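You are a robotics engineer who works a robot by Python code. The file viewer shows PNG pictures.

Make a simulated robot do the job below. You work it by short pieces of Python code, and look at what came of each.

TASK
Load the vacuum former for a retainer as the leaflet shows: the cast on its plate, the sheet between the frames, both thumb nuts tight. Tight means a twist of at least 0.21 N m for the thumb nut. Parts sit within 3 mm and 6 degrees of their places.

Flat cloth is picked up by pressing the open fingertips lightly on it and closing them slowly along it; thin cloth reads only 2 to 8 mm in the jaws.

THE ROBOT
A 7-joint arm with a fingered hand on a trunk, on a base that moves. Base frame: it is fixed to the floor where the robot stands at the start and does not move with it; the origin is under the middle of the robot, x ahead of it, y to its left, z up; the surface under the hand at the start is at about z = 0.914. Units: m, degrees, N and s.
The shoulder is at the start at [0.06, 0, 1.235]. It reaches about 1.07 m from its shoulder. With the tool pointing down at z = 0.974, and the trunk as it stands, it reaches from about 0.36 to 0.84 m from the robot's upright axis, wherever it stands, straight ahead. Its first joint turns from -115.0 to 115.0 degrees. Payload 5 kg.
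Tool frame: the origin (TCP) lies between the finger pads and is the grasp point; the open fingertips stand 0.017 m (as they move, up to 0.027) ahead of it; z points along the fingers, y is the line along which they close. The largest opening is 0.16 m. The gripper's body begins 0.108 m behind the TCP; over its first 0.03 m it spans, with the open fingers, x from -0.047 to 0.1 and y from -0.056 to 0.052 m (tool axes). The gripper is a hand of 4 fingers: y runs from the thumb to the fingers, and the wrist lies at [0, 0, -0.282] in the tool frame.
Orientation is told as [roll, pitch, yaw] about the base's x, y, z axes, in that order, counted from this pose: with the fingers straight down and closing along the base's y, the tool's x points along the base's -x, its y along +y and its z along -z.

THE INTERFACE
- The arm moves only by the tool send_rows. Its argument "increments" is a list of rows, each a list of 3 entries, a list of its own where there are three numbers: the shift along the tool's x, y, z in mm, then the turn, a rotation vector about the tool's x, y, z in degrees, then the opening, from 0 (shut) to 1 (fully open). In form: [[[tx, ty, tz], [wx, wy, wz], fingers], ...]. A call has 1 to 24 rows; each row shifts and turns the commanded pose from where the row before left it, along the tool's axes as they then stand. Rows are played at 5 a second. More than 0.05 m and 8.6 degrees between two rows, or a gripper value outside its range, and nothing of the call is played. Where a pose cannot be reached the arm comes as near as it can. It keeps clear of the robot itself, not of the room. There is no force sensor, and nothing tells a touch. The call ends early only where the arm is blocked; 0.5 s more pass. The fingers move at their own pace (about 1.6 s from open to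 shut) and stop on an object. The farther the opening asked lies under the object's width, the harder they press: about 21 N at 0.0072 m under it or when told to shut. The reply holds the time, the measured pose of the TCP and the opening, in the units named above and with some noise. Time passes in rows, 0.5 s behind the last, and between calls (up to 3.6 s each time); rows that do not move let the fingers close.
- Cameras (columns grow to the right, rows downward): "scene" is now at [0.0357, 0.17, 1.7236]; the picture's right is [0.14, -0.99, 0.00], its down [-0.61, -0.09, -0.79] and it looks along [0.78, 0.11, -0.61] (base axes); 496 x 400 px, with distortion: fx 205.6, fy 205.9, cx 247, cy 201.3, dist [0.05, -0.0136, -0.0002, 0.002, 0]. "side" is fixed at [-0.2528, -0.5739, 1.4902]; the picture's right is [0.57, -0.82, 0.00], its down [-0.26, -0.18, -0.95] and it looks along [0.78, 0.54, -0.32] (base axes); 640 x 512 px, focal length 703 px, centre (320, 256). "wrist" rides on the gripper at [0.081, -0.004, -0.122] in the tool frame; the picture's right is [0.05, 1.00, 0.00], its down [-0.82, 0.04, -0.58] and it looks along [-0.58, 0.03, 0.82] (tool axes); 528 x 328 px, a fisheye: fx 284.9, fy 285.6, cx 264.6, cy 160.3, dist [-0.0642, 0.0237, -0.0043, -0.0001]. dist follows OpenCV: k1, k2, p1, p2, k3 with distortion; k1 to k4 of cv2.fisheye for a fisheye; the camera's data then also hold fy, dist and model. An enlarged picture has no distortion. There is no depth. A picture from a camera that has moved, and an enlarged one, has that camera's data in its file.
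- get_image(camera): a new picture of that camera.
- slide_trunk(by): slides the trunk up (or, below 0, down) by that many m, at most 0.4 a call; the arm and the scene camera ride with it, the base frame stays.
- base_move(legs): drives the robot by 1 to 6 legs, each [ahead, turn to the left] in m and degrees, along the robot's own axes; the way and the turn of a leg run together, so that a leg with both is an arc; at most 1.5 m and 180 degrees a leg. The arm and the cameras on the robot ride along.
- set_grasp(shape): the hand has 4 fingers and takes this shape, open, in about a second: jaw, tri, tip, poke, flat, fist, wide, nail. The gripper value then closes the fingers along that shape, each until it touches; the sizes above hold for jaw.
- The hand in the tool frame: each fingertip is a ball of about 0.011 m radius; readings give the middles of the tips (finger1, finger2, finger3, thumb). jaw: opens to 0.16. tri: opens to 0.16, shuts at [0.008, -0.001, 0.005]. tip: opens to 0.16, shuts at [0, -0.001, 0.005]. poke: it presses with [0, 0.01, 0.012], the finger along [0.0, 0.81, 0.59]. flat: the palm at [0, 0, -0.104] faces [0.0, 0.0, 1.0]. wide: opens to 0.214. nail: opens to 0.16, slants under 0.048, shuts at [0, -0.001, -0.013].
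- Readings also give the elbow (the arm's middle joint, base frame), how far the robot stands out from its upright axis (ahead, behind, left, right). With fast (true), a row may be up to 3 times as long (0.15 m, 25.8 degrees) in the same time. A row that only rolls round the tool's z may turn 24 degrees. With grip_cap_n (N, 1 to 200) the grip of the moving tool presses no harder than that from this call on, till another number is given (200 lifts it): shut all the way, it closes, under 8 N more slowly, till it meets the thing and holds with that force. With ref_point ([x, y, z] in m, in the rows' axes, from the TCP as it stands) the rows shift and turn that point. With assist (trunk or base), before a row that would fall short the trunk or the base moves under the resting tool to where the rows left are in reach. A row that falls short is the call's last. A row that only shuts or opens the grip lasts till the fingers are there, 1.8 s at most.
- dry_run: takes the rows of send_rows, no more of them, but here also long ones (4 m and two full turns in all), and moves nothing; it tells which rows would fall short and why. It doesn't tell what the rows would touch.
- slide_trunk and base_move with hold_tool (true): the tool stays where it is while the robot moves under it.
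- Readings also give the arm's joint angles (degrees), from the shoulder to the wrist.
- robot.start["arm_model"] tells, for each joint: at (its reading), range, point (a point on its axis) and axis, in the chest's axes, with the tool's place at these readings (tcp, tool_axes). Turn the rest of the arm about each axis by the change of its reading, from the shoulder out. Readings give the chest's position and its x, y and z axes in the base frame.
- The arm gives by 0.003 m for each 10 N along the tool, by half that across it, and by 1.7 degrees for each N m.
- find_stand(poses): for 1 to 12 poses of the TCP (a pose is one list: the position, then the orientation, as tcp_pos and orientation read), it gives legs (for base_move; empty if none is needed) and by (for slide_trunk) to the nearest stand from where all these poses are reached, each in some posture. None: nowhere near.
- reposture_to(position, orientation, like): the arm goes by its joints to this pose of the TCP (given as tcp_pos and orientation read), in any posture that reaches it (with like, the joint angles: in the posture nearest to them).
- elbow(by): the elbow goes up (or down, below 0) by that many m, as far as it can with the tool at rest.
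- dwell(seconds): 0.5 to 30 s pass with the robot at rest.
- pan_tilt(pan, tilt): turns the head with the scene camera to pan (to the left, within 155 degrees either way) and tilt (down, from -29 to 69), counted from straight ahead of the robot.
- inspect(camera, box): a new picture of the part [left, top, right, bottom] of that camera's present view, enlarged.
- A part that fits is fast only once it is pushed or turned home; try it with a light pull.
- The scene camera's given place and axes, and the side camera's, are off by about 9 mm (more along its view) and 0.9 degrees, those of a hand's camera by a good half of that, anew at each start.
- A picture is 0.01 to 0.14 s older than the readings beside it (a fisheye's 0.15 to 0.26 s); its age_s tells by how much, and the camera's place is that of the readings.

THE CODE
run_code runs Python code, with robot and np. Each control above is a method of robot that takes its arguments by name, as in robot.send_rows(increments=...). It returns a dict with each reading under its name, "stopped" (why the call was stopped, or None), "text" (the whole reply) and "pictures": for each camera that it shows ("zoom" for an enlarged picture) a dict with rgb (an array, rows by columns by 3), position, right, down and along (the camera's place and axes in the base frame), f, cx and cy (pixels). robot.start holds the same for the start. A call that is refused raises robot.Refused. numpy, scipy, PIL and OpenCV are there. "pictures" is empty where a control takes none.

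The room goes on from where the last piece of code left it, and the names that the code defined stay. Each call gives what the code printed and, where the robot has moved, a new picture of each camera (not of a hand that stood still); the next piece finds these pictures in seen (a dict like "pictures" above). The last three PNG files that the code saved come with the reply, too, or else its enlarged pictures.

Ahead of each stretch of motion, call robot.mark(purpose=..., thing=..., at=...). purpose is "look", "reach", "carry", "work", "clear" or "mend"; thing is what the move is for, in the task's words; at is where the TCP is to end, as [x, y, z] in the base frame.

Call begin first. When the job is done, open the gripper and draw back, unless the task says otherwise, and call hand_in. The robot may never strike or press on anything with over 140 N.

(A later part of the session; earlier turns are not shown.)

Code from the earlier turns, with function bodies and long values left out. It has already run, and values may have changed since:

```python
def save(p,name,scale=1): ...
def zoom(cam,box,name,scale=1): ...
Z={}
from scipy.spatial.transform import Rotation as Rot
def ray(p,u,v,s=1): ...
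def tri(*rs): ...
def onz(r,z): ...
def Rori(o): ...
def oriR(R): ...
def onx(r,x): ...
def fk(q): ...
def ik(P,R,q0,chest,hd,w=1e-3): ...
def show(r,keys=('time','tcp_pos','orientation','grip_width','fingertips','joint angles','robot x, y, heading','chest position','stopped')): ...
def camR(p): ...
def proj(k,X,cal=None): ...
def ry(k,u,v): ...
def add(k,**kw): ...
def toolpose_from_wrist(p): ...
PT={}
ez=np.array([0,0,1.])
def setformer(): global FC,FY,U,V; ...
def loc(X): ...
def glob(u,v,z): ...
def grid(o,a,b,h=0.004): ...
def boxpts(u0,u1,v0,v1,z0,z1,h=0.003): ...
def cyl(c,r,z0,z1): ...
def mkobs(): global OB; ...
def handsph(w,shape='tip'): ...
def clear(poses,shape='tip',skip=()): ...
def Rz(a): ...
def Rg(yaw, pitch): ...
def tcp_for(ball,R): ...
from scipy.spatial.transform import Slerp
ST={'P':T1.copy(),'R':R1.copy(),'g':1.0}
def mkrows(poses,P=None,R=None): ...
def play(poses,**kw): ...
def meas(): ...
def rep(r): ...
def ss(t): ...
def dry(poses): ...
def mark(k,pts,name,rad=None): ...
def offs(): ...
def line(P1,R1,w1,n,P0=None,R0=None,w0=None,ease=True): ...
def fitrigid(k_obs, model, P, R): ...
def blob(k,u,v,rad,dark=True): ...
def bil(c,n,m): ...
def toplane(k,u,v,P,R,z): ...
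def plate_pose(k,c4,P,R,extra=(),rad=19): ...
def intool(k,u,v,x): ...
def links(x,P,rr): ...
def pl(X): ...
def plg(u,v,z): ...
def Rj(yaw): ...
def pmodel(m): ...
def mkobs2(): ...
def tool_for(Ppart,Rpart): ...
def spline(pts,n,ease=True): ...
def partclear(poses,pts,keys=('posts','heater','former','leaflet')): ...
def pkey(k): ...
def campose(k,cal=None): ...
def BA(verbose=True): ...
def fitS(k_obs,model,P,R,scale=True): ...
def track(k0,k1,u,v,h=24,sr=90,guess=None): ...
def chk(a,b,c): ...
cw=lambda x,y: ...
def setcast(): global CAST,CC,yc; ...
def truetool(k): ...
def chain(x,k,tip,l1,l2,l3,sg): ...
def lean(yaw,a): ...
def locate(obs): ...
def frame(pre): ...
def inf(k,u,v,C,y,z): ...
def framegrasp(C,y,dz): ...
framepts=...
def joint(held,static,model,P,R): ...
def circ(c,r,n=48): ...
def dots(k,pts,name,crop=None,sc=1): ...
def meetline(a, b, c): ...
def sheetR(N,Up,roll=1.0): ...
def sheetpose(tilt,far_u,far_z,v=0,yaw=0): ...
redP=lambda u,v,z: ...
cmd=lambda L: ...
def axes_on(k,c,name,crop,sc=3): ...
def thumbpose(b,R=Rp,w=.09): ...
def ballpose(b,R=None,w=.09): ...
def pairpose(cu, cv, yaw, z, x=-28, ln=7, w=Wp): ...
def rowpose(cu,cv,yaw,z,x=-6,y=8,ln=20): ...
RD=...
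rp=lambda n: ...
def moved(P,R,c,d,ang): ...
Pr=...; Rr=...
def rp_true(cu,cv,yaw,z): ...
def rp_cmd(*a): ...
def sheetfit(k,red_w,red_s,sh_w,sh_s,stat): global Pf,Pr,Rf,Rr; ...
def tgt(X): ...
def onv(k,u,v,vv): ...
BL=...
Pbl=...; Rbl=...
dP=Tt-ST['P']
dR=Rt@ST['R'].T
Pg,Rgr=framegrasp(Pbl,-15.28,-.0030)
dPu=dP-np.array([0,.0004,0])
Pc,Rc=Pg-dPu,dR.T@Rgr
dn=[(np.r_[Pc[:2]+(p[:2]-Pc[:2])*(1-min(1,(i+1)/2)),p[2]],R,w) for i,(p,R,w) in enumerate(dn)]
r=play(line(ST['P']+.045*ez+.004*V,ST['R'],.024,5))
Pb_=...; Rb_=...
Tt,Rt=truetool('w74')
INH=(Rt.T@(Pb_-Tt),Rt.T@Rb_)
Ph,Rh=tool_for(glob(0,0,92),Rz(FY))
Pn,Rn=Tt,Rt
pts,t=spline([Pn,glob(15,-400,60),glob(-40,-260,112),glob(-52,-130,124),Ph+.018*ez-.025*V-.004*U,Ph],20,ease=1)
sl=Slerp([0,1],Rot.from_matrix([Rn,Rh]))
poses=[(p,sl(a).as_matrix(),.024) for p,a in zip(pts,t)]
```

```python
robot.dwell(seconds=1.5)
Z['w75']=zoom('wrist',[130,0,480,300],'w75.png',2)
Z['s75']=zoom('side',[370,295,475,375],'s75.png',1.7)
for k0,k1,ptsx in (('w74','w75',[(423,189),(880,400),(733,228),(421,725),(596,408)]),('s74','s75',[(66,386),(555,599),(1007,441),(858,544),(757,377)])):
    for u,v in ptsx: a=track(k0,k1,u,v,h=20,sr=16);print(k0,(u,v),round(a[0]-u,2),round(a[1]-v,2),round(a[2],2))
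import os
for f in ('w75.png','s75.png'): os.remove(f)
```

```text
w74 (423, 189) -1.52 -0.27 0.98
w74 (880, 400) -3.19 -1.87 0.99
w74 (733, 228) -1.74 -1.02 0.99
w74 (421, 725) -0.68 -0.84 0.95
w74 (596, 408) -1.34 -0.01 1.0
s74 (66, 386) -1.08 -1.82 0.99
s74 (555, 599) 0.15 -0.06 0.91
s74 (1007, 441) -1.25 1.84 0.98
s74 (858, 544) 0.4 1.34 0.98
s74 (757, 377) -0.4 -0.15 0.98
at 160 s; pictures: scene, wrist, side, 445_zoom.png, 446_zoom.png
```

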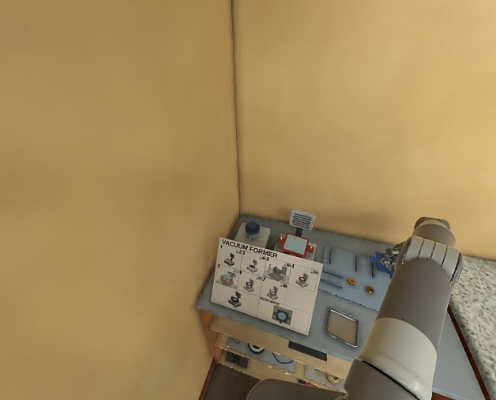

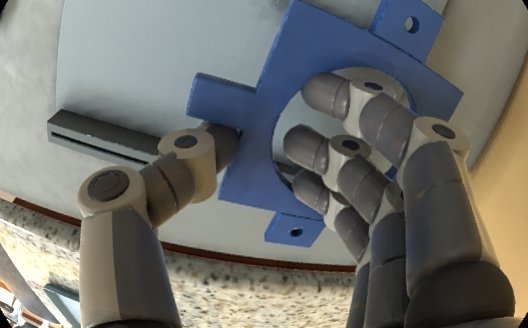

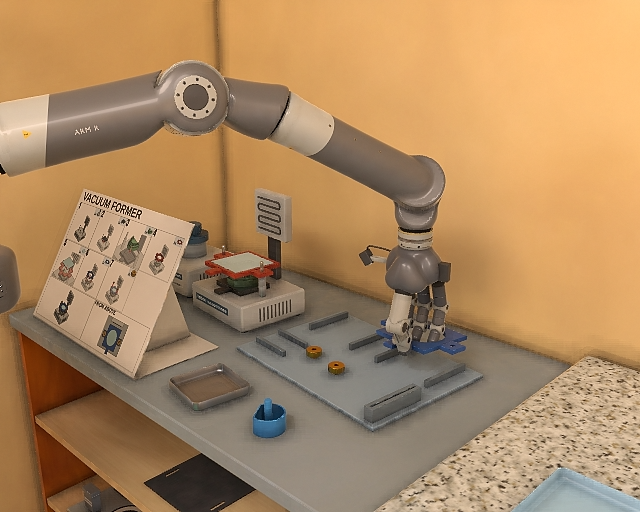

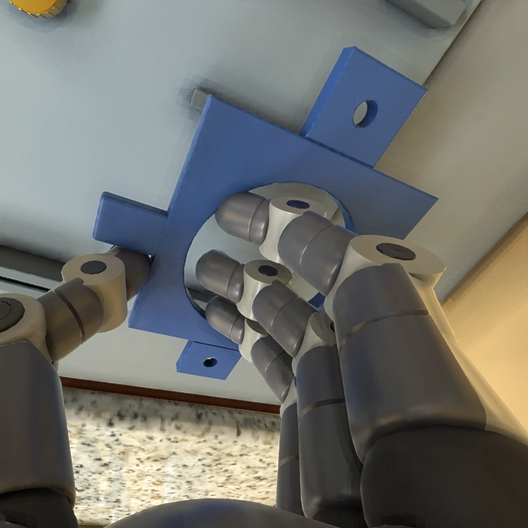

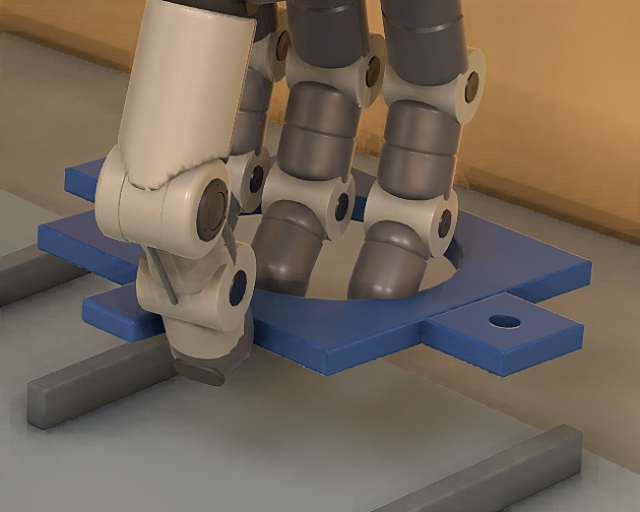

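```python
INH=(INH[0],INH[1]@Rot.from_euler('xy',[.15,.4],degrees=True).as_matrix())
Ph,Rh=tool_for(glob(-.3,0,92),Rz(FY))
pts,t=spline([Pn,glob(15,-400,60),glob(-40,-260,112),glob(-52,-130,124),Ph+.018*ez-.025*V-.004*U,Ph],20,ease=1)
sl=Slerp([0,1],Rot.from_matrix([Rn,Rh]))
dP0=Tt-ST['P'];dR0=Rot.from_matrix(Rt@ST['R'].T).as_rotvec();dP1=np.array([.0012,.0005,.0015]);dR1=np.radians([.23,-.05,0])
cm=[(p-(dP0+(dP1-dP0)*a),Rot.from_rotvec(dR0+(dR1-dR0)*a).as_matrix().T@sl(a).as_matrix(),.024) for p,a in zip(pts,t)]
r=play(cm);rep(r);print(r['fingertips'],r['elbow'])
robot.dwell(seconds=0.5)
Z['w76']=zoom('wrist',[150,0,480,290],'w76.png',2)
Z['s76']=zoom('side',[200,222,292,290],'s76.png',1.7)
Z['c76']=zoom('scene',[266,215,322,262],'c76.png',2)
```

```text
t 164.4 tcp [0.7969, 0.3973, 1.0368] [4.5, 0.0, -87.1] w 0.0288 q [-8.9, 44.1, -9.4, 90.1, -3.0, 49.1, -20.9] stop None
 tips [0.0, 0.0176, 0.0046] [-0.0002, -0.028, 0.0041]  cam-derived minus commanded mm [0.98 1.39 0.28] rot [ 0.1  -0.11  0.26] read-cmd [-0.6  1.   0.5] chest [0.1075, 0.3794, 1.3072]
[[0.0302, 0.0253, 0.005], [0.0, 0.0176, 0.0046], [-0.0291, 0.0263, 0.0071], [-0.0002, -0.028, 0.0041]] [0.4638, 0.4136, 1.5602]
at 165 s; pictures: scene, wrist, side, w76.png, s76.png, c76.png
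```

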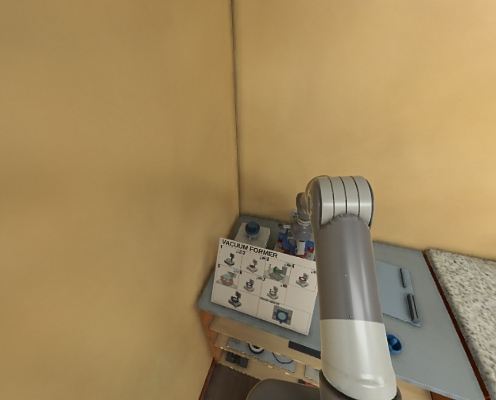

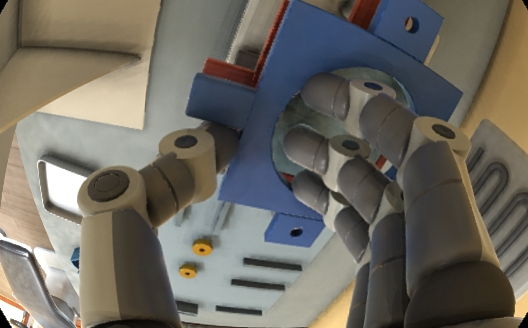

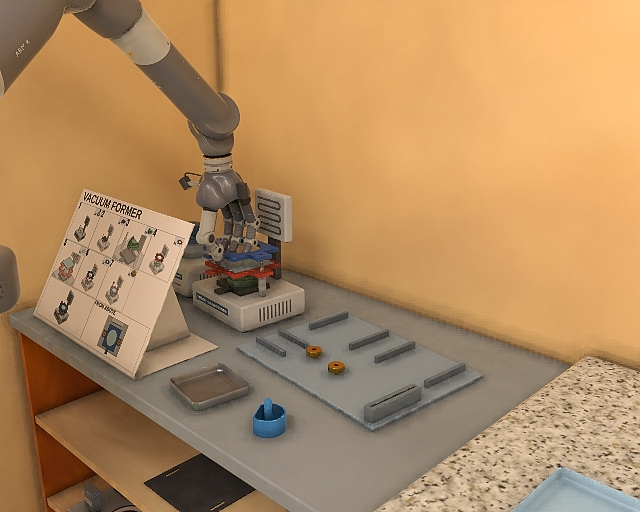

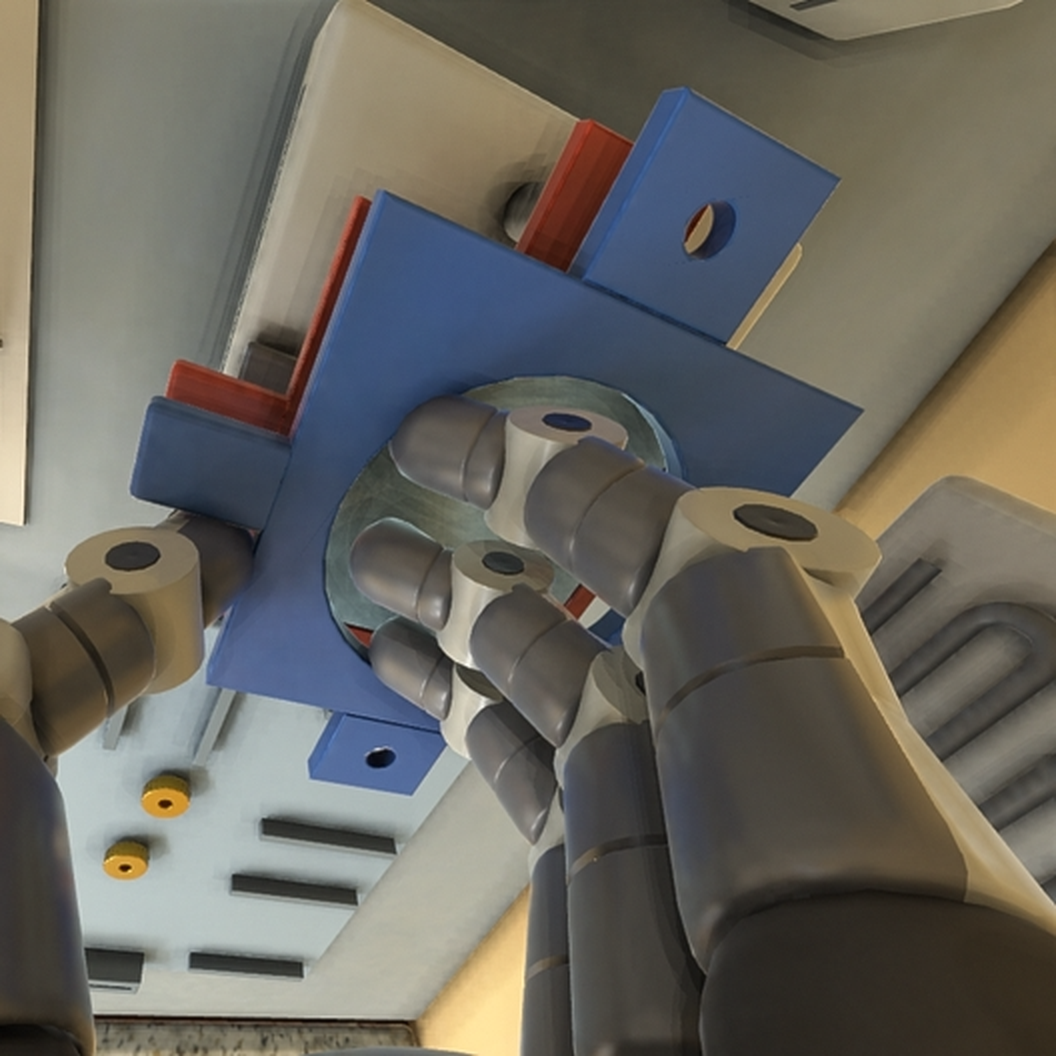

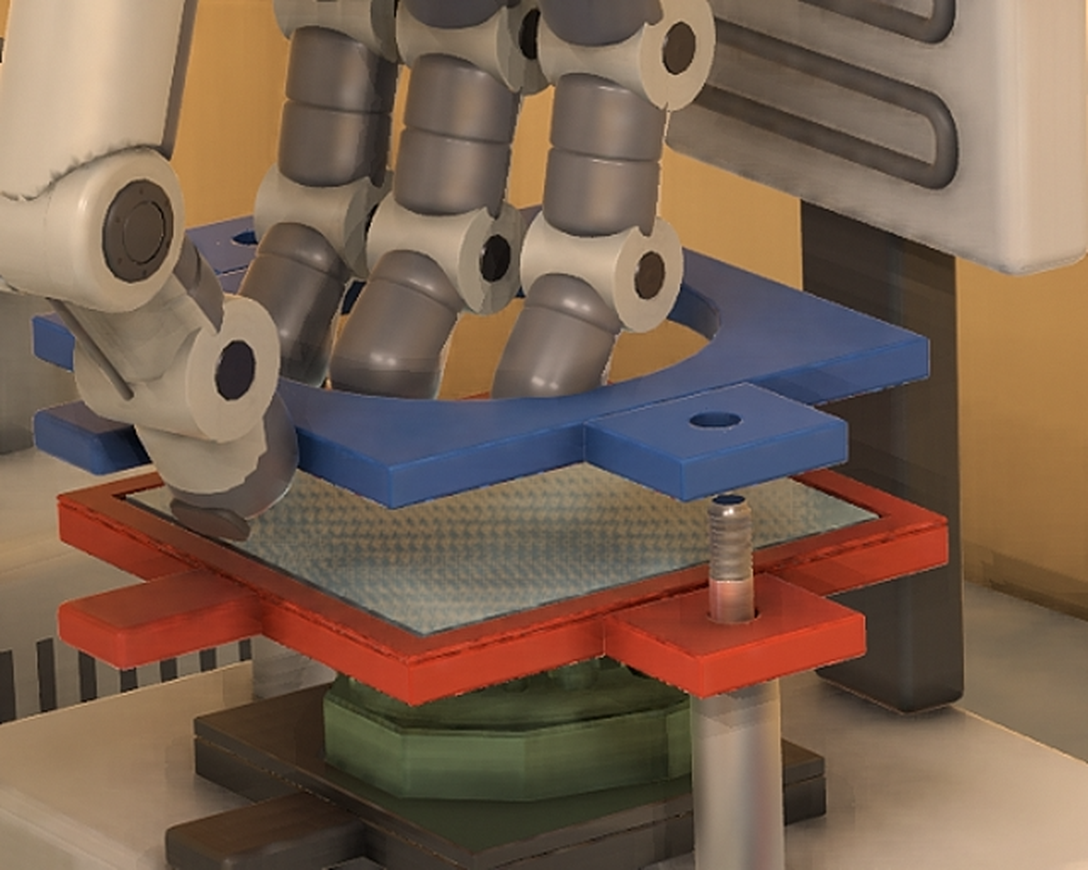

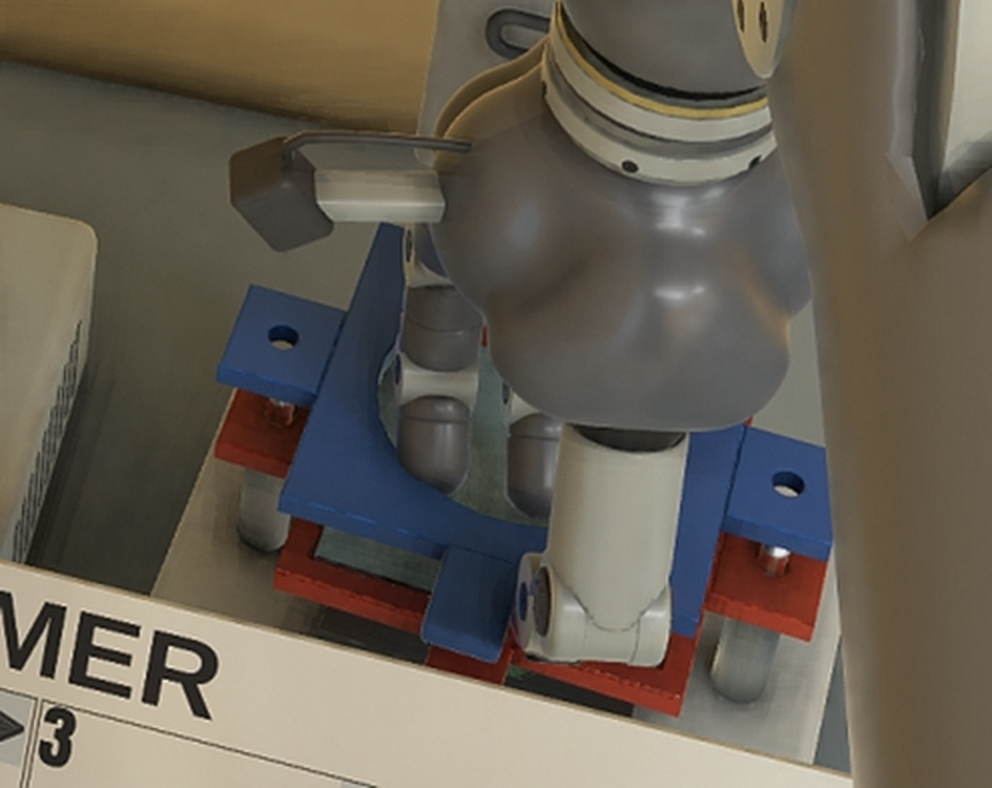

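```python
for D_,z in ((BL,0),(RD,0)):
    D_.update(eLN=(-18,88.5,z),eLF=(18,88.5,z),eRN=(-18,-88.5,z),eRF=(18,-88.5,z))
RD.update(HL=(0,73.95,0),HR=(0,-73.95,0))
Pr,Rr=joint([('s76','NL',58,497),('s76','NR',410,658),('s76','FR',947,519),('s76','eRN',700,656),('s76','eRF',865,617),('s72b','FL',599,204),('s72b','eLN',118,262),('s72b','HL',255,261),('s72b','HR',774,487),('w71','NL',381,255),('w71','FL',690,371),('w71','NR',213,740),('w71','eLN',598,132),('w71','eLF',687,194)],
  [('w71','postL',711,257),('w71','postR',388,795),('w71','nut1',83,892),('w71','nut2',50,965),('w71','bluHL',231,919),('w71','bluHR',184,1017)],RD,Pr,Rr)
held=[('w76',n,*p) for n,p in dict(NL=(385,190),FL=(864,409),NR=(206,684),HL=(710,230),HR=(380,757),eLN=(686,86),eLF=(840,180)).items()]+[('s76',n,*p) for n,p in dict(NL=(33,317),NR=(388,467),FR=(929,338),HR=(715,420),eRN=(683,461),eRF=(848,422)).items()]+[('c76',n,*p) for n,p in dict(HL=(283,337),HR=(788,484),NL=(280,494),eLF=(251,285),eLN=(219,364)).items()]
stat=[('w76',rp('NL'),364,197),('w76',rp('eLN'),592,121),('w76','nut1',165,804),('w76','nut2',125,867),('c76',rp('eLN'),217,440),('c76',rp('NL'),275,568),('c76',rp('eRN'),811,622),('c76',rp('NR'),681,697),('s76','postR',729,498)]
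Pb_,Rb_=joint(held,stat,BL,glob(0,0,92),Rz(FY))
for n,p in (('HL','postL'),('HR','postR')): print(n,loc(Pb_+Rb_@(np.array(BL[n])+[0,0,-8])/1000).round(2),'post',loc(PT[p]).round(2),'red hole',loc(rp(n)).round(2))
Tt,Rt=truetool('w76')
for f in r['fingertips']: print((Rb_.T@(Tt+Rt@np.array(f)-Pb_)*1000).round(1))
```

```text
res [('s76', 'NL', [-0.3, -0.1]), ('s76', 'NR', [0.6, 1.0]), ('s76', 'FR', [-0.5, 0.5]), ('s76', 'eRN', [-0.2, 1.0]), ('s76', 'eRF', [-0.3, -3.6]), ('s72b', 'FL', [0.8, 1.7]), ('s72b', 'eLN', [-1.3, -0.3]), ('s72b', 'HL', [0.8, -0.5]), ('s72b', 'HR', [2.3, -1.9]), ('w71', 'NL', [-0.3, -1.0]), ('w71', 'FL', [-0.4, -1.8]), ('w71', 'NR', [-3.4, 0.3]), ('w71', 'eLN', [0.5, 0.7]), ('w71', 'eLF', [0.6, 0.5]), ('w71', 'postL', [-0.2, 0.9]), ('w71', 'postR', [2.5, -0.8]), ('w71', 'nut1', [0.3, -0.2]), ('w71', 'nut2', [-0.1, 1.1]), ('w71', 'bluHL', [-0.5, 0.4]), ('w71', 'bluHR', [0.3, -1.0])]
part [-0.18 -0.63 55.93] [-0.04  0.13  0.22] cam corr [ 0.7  0.1 -0.2  1.  -1.2  0.4]
res [('w76', 'NL', [0.6, 0.2]), ('w76', 'FL', [-0.0, 0.2]), ('w76', 'NR', [-0.4, 0.2]), ('w76', 'HL', [-1.0, -0.8]), ('w76', 'HR', [0.8, 0.3]), ('w76', 'eLN', [-0.2, 2.0]), ('w76', 'eLF', [0.8, 0.1]), ('s76', 'NL', [-1.0, -0.0]), ('s76', 'NR', [1.8, 0.3]), ('s76', 'FR', [-0.9, 0.8]), ('s76', 'HR', [0.8, 1.2]), ('s76', 'eRN', [-1.7, -0.1]), ('s76', 'eRF', [-1.0, -1.5]), ('c76', 'HL', [-0.5, 0.0]), ('c76', 'HR', [-0.6, -0.9]), ('c76', 'NL', [0.3, -0.5]), ('c76', 'eLF', [0.1, -1.5]), ('c76', 'eLN', [-0.3, 0.6]), ('w76', '', [-0.8, -0.7]), ('w76', '', [0.1, -1.1]), ('w76', 'nut1', [0.2, -0.6]), ('w76', 'nut2', [-0.0, 0.4]), ('c76', '', [-0.8, 0.7]), ('c76', '', [0.3, 0.1]), ('c76', '', [0.7, 1.5]), ('c76', '', [0.6, -0.1]), ('s76', 'postR', [-0.4, 2.3])]
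part [-2.22  1.14 91.83] [-0.17  0.5   0.6 ] cam corr [ 0.  -0.2 -1.2 -1.1  0.2 -1.7 -1.1  0.5 -1.6  1.7  0.4 -2.3]
HL [-3.06 75.06 83.61] post [-0.02 73.85 77.12] red hole [-0.46 73.32 55.89]
HR [ -1.51 -72.83  84.04] post [  0.   -73.9   77.22] red hole [  0.1  -74.58  55.98]
[-29.   22.4  -1.4]
[-27.2  -8.7  -1.8]
[ -9.9 -33.7  -3.6]
[-70.5 -22.7  -5.1]
at 165 s; pictures: none, as the robot has not moved
```

```python
def correct(Pc,Rc,Pt,Rt_):
    Q=Rt_@Rc.T;T=ST['P']+dPw
    return Pt+Q@(T-Pc)-dPw,Q@ST['R']
dPw=Tt-ST['P']
P1,R1=correct(Pb_,Rb_,glob(0,0,87.3),Rz(FY)@Rot.from_euler('y',-.15,degrees=True).as_matrix())
r=play(line(P1,R1,.024,3));rep(r)
robot.dwell(seconds=0.5)
Z['w77']=zoom('wrist',[150,0,480,290],'w77.png',2)
Z['s77']=zoom('side',[200,222,292,290],'s77.png',1.7)
Z['c77']=zoom('scene',[266,215,322,262],'c77.png',2)
```

```text
t 165.8 tcp [0.7976, 0.3948, 1.0316] [5.0, 0.0, -87.8] w 0.0288 q [-8.6, 44.4, -9.3, 90.3, -2.4, 48.0, -20.4] stop None
 tips [0.0, 0.0176, 0.0046] [-0.0002, -0.028, 0.0041]  cam-derived minus commanded mm [-0.73  0.69  2.06] rot [0.11 0.16 0.18] read-cmd [-1.7 -0.3  0.4] chest [0.1076, 0.3793, 1.3072]
at 166 s; pictures: scene, wrist, side, w77.png, s77.png, c77.png
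```

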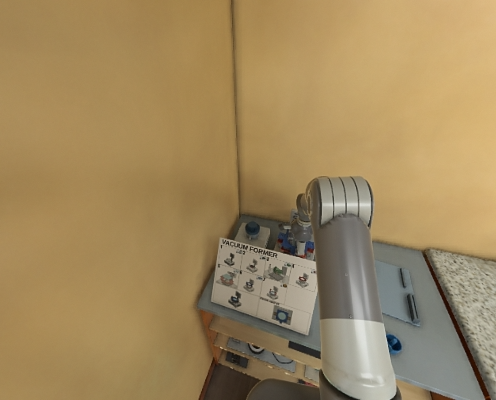

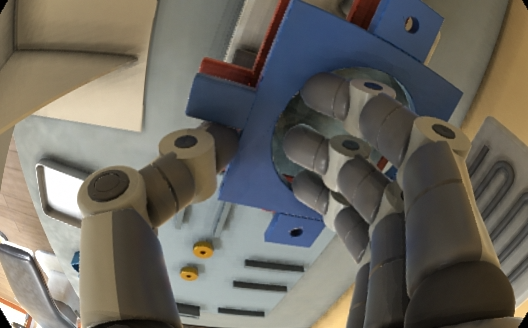

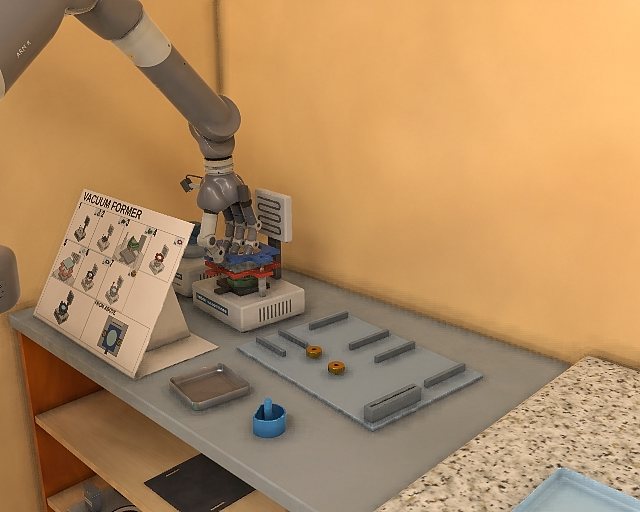

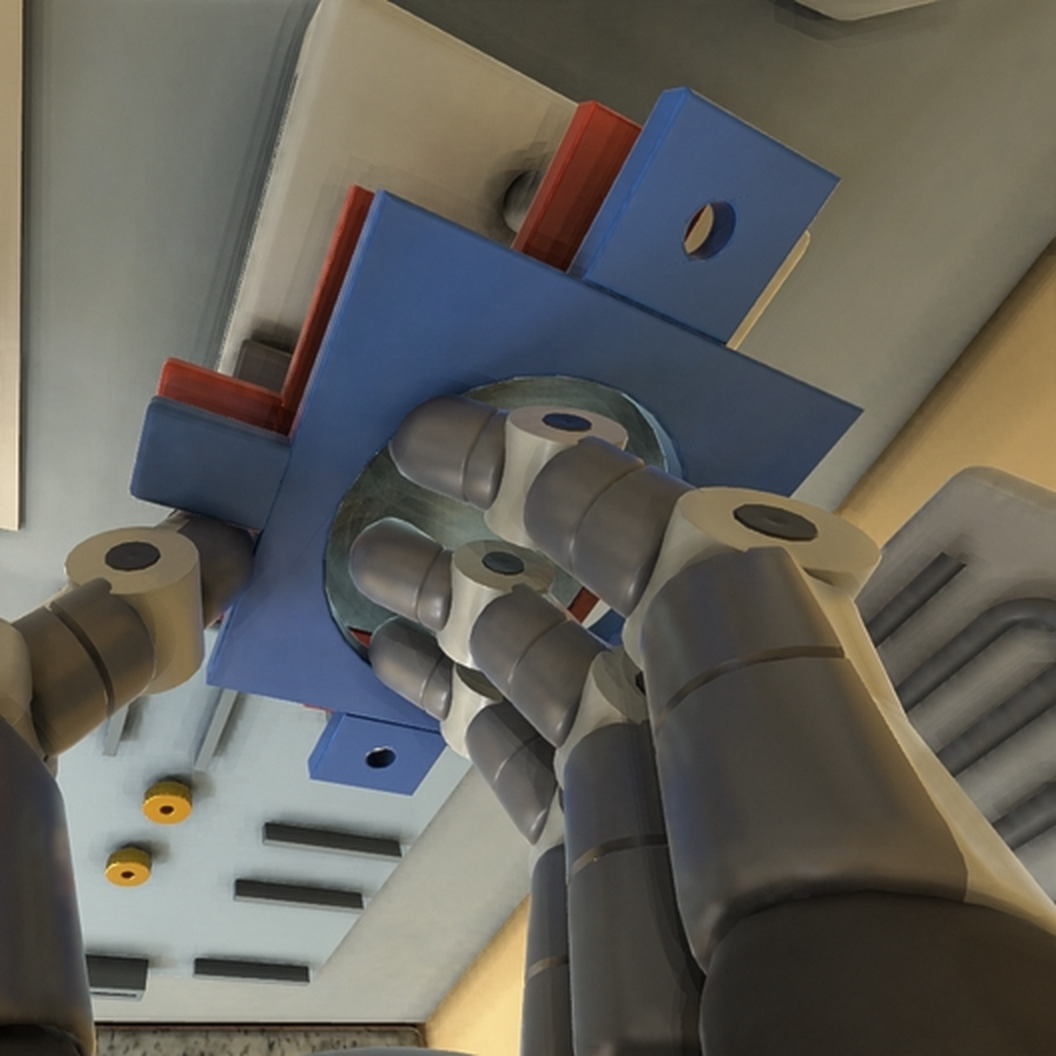

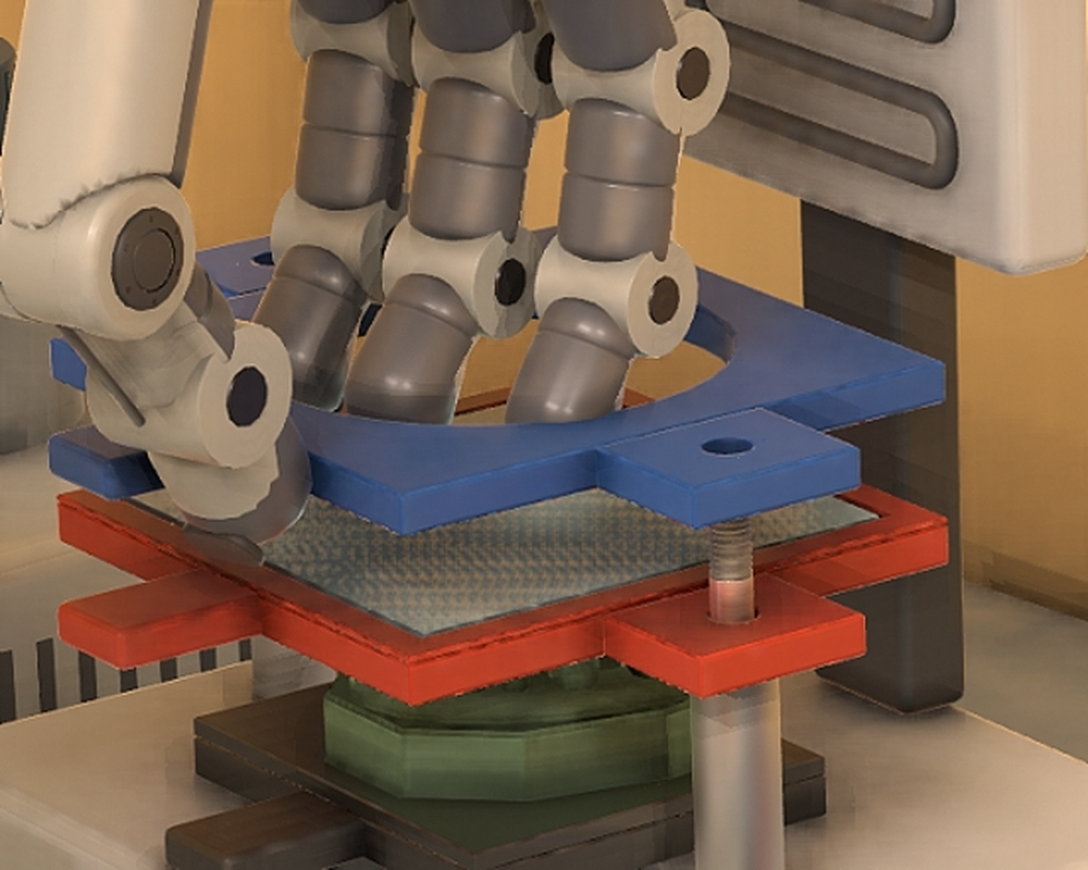

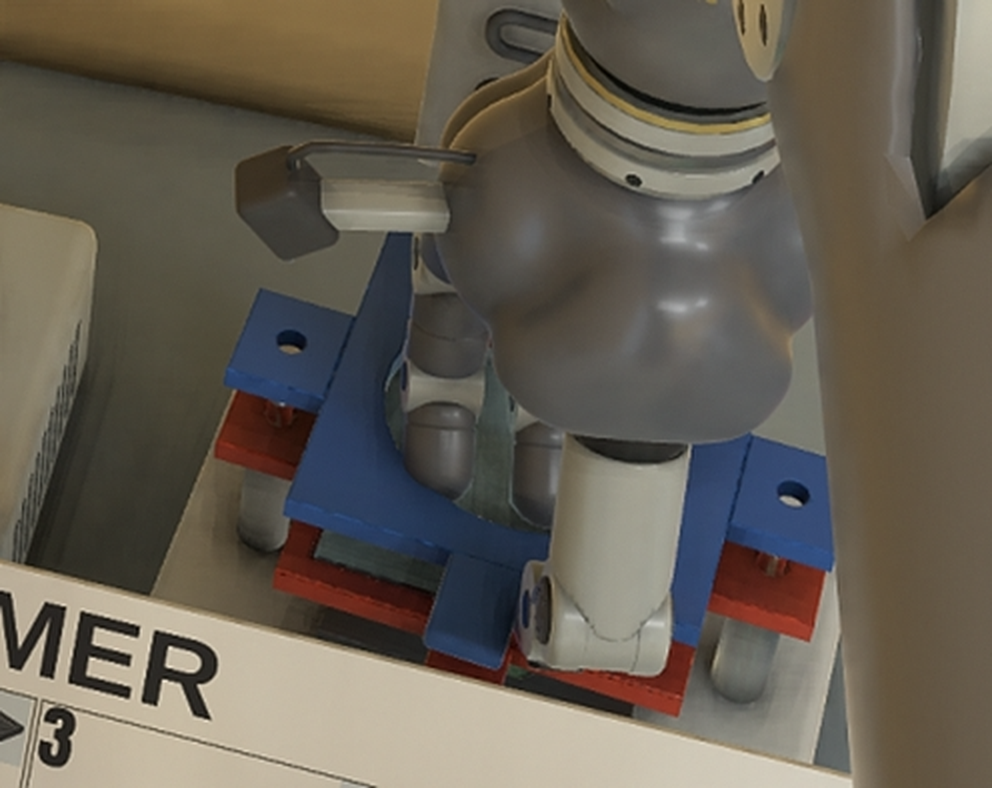

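```python
held=[('w77',n,*p) for n,p in dict(NL=(385,190),FL=(864,409),NR=(206,684),HL=(710,230),HR=(380,757),eLN=(686,86),eLF=(840,180)).items()]+[('s77',n,*p) for n,p in dict(NL=(49,341),NR=(402,492),FR=(944,362),HR=(728,445),eRN=(695,487),eRF=(860,447)).items()]+[('c77',n,*p) for n,p in dict(HL=(291,341),HR=(793,493),NL=(286,499),eLF=(260,289),eLN=(226,369)).items()]
stat=[('w77',rp('NL'),359,187),('w77',rp('eLN'),594,100),('w77','nut1',167,810),('w77','nut2',128,874),('c77',rp('eLN'),217,440),('c77',rp('NL'),275,568),('c77',rp('eRN'),811,622),('c77',rp('NR'),681,697)]
Pb_,Rb_=joint(held,stat,BL,Pb_,Rb_)
for n,p in (('HL','postL'),('HR','postR')): print(n,loc(Pb_+Rb_@(np.array(BL[n])+[0,0,-8])/1000).round(2),'post',loc(PT[p]).round(2),'red hole',loc(rp(n)).round(2))
```

```text
res [('w77', 'NL', [0.6, 0.4]), ('w77', 'FL', [0.2, -0.3]), ('w77', 'NR', [0.1, 0.6]), ('w77', 'HL', [-1.1, -1.1]), ('w77', 'HR', [1.4, 0.7]), ('w77', 'eLN', [-0.6, 1.9]), ('w77', 'eLF', [0.5, -0.3]), ('s77', 'NL', [0.8, -1.1]), ('s77', 'NR', [-0.3, 1.3]), ('s77', 'FR', [-0.5, 0.4]), ('s77', 'HR', [0.5, 1.4]), ('s77', 'eRN', [-2.2, -0.1]), ('s77', 'eRF', [-0.5, -1.3]), ('c77', 'HL', [-0.5, 0.8]), ('c77', 'HR', [-0.2, -0.6]), ('c77', 'NL', [0.1, -0.4]), ('c77', 'eLF', [-0.0, -1.0]), ('c77', 'eLN', [0.2, 0.3]), ('w77', '', [-1.7, -2.8]), ('w77', '', [0.8, 0.5]), ('w77', 'nut1', [-0.2, -1.0]), ('w77', 'nut2', [-0.6, -0.3]), ('c77', '', [-1.0, 0.4]), ('c77', '', [0.1, -0.2]), ('c77', '', [0.7, 1.1]), ('c77', '', [0.5, -0.4])]
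part [-0.3  -1.06 87.5 ] [-0.14  0.21 -0.09] cam corr [ 0.1 -0.1 -0.9 -1.2  0.2 -1.6 -0.5  0.4 -0.2  2.9 -0.4 -1.8]
HL [-0.21 72.87 79.33] post [-0.02 73.85 77.12] red hole [-0.46 73.32 55.89]
HR [ -0.44 -75.02  79.68] post [  0.   -73.9   77.22] red hole [  0.1  -74.58  55.98]
at 166 s; pictures: none, as the robot has not moved
```

```python
P0=ST['P'].copy();R0=ST['R'].copy()
sh=(.3*U+.9*V)/1000
poses=[(P0+sh-ez*h,R0,.024) for h in (.001,.003,.005,.007)]
r=play(poses);rep(r);print(r['fingertips'])
robot.dwell(seconds=0.5)
Z['w78']=zoom('wrist',[150,0,480,290],'w78.png',2)
Z['s78']=zoom('side',[200,222,292,290],'s78.png',1.7)
Z['c78']=zoom('scene',[266,215,322,262],'c78.png',2)
```

```text
t 167.4 tcp [0.7985, 0.3964, 1.0256] [4.7, 0.1, -87.6] w 0.0288 q [-8.6, 45.1, -9.2, 90.0, -2.2, 47.5, -20.3] stop None
 tips [0.0, 0.0176, 0.0046] [-0.0002, -0.028, 0.0041]  cam-derived minus commanded mm [0.47 0.93 1.74] rot [0.18 0.22 0.08] read-cmd [-1.3  0.5  1.4] chest [0.1077, 0.3793, 1.3072]
[[0.0295, 0.0246, 0.0058], [0.0, 0.0176, 0.0046], [-0.0291, 0.0263, 0.0071], [-0.0002, -0.028, 0.0041]]
at 168 s; pictures: scene, wrist, side, w78.png, s78.png, c78.png
```

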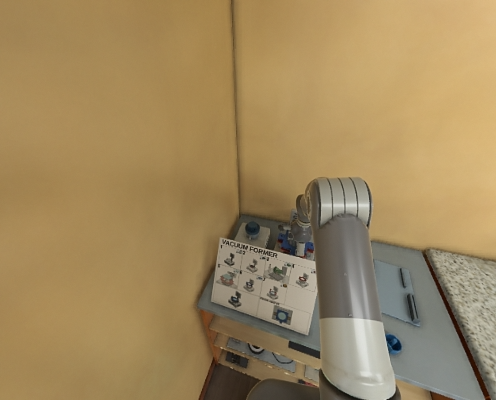

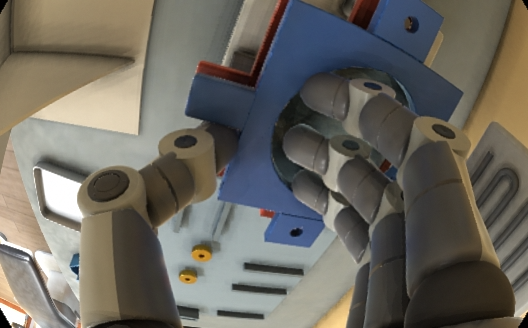

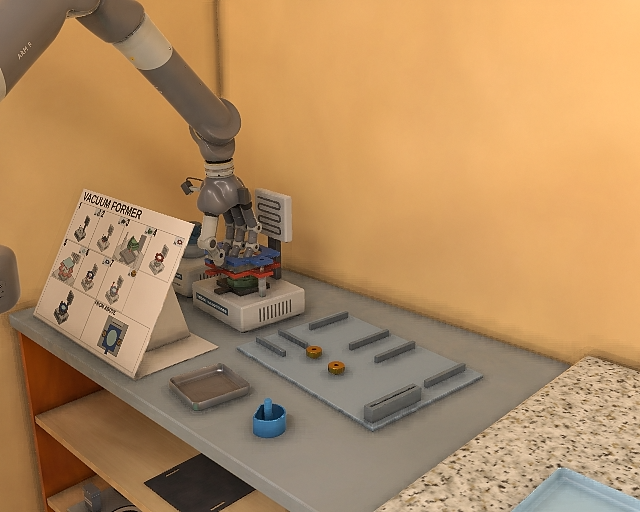

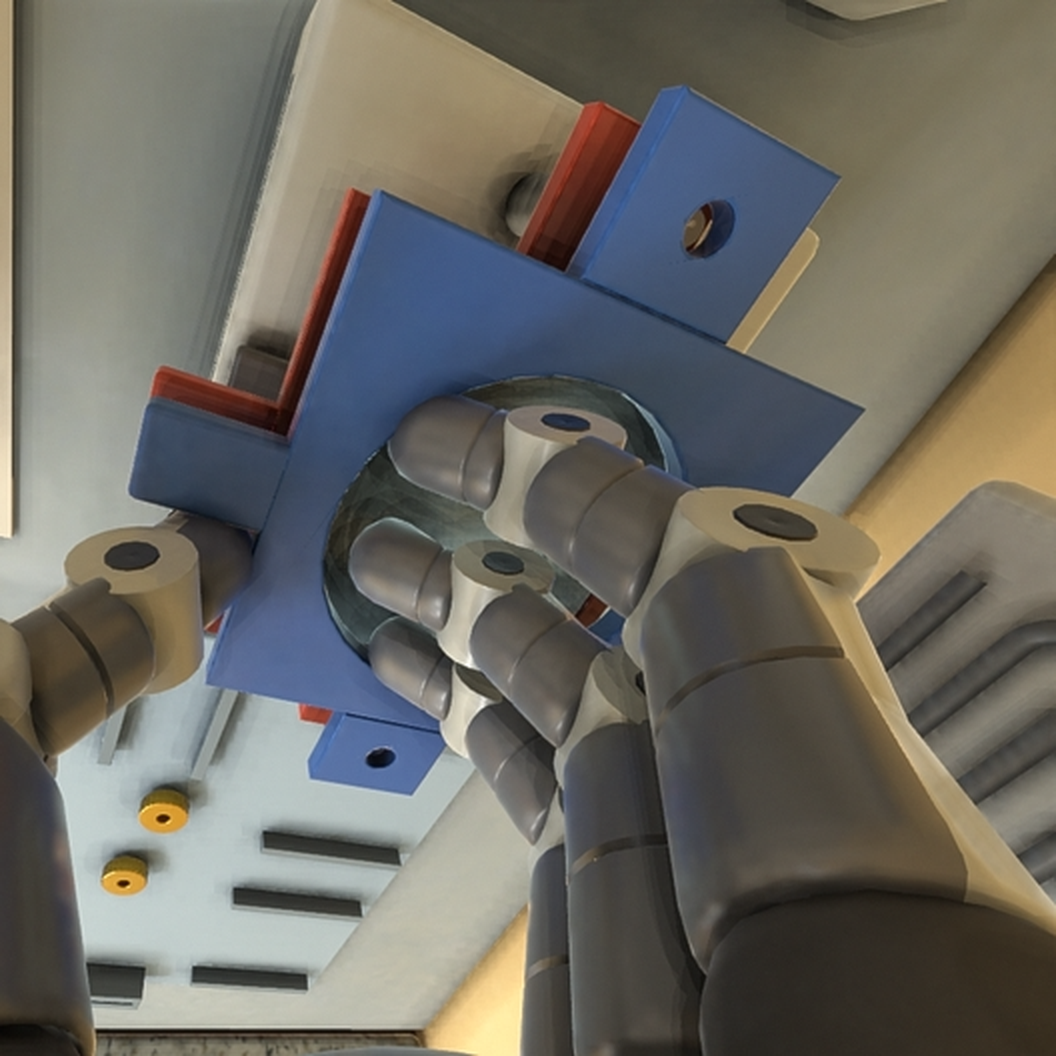

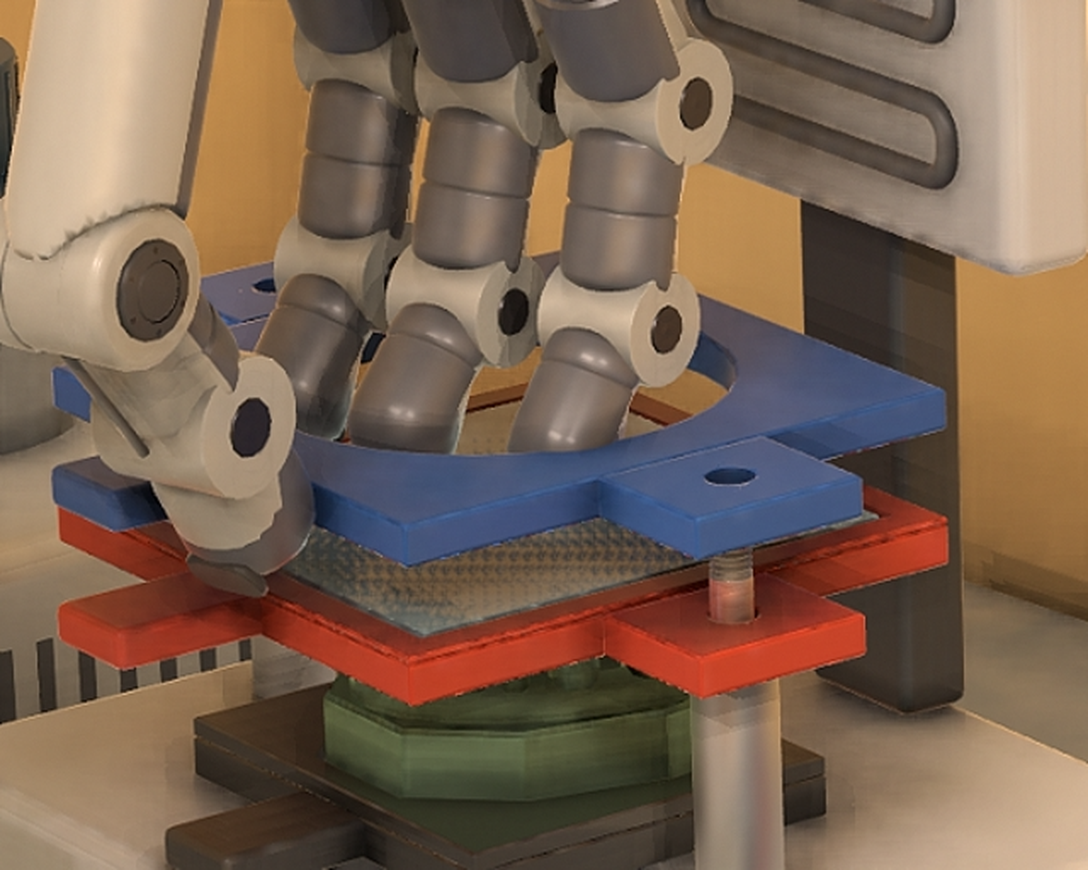

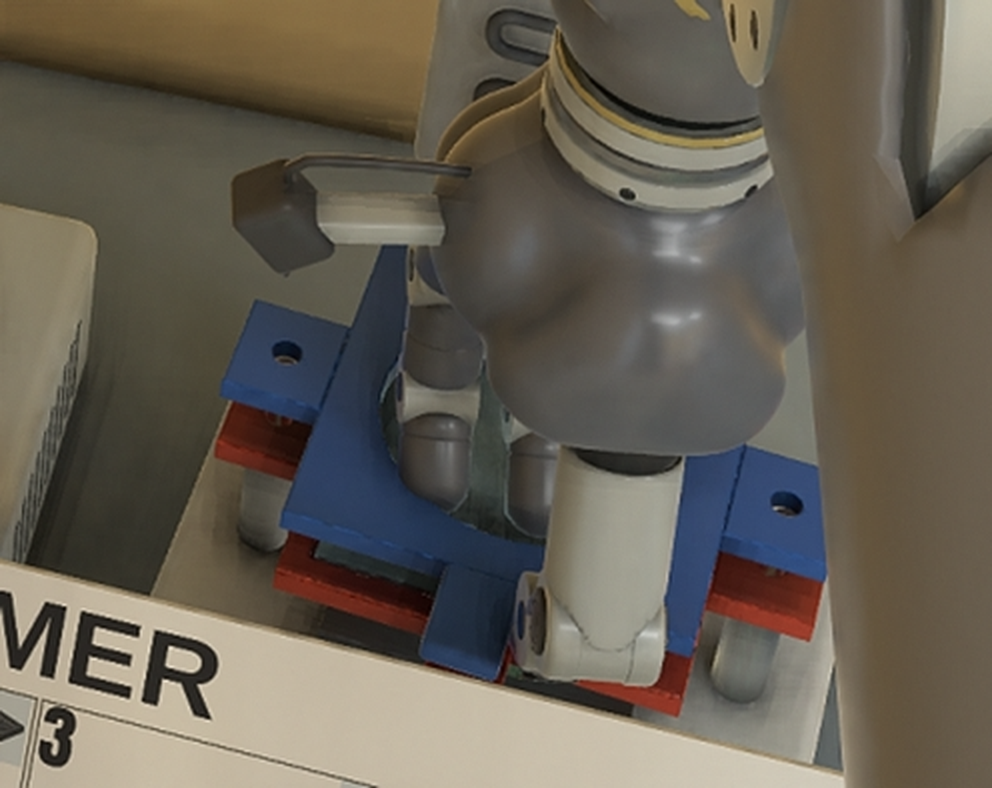

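```python
P0=ST['P'].copy()
r=play([(P0-ez*h,R0,.024) for h in (.002,.0045,.0065)]);rep(r);print(r['fingertips'])
robot.dwell(seconds=0.5)
Z['w79']=zoom('wrist',[150,0,480,290],'w79.png',2)
Z['s79']=zoom('side',[200,222,292,290],'s79.png',1.7)
Z['c79']=zoom('scene',[266,215,322,262],'c79.png',2)
```

```text
t 169.0 tcp [0.8014, 0.3958, 1.0198] [4.9, 0.1, -87.6] w 0.0282 q [-8.4, 45.9, -9.0, 89.7, -2.0, 46.9, -20.2] stop None
 tips [0.0002, 0.019, 0.0039] [-0.0003, -0.0276, 0.0059]  cam-derived minus commanded mm [1.54 0.22 1.87] rot [0.31 0.21 0.19] read-cmd [ 1.6 -0.1  2.1] chest [0.1086, 0.3786, 1.3073]
[[0.0298, 0.0238, 0.0059], [0.0002, 0.019, 0.0039], [-0.0302, 0.0251, 0.0059], [-0.0003, -0.0276, 0.0059]]
at 169 s; pictures: scene, wrist, side, w79.png, s79.png, c79.png
```

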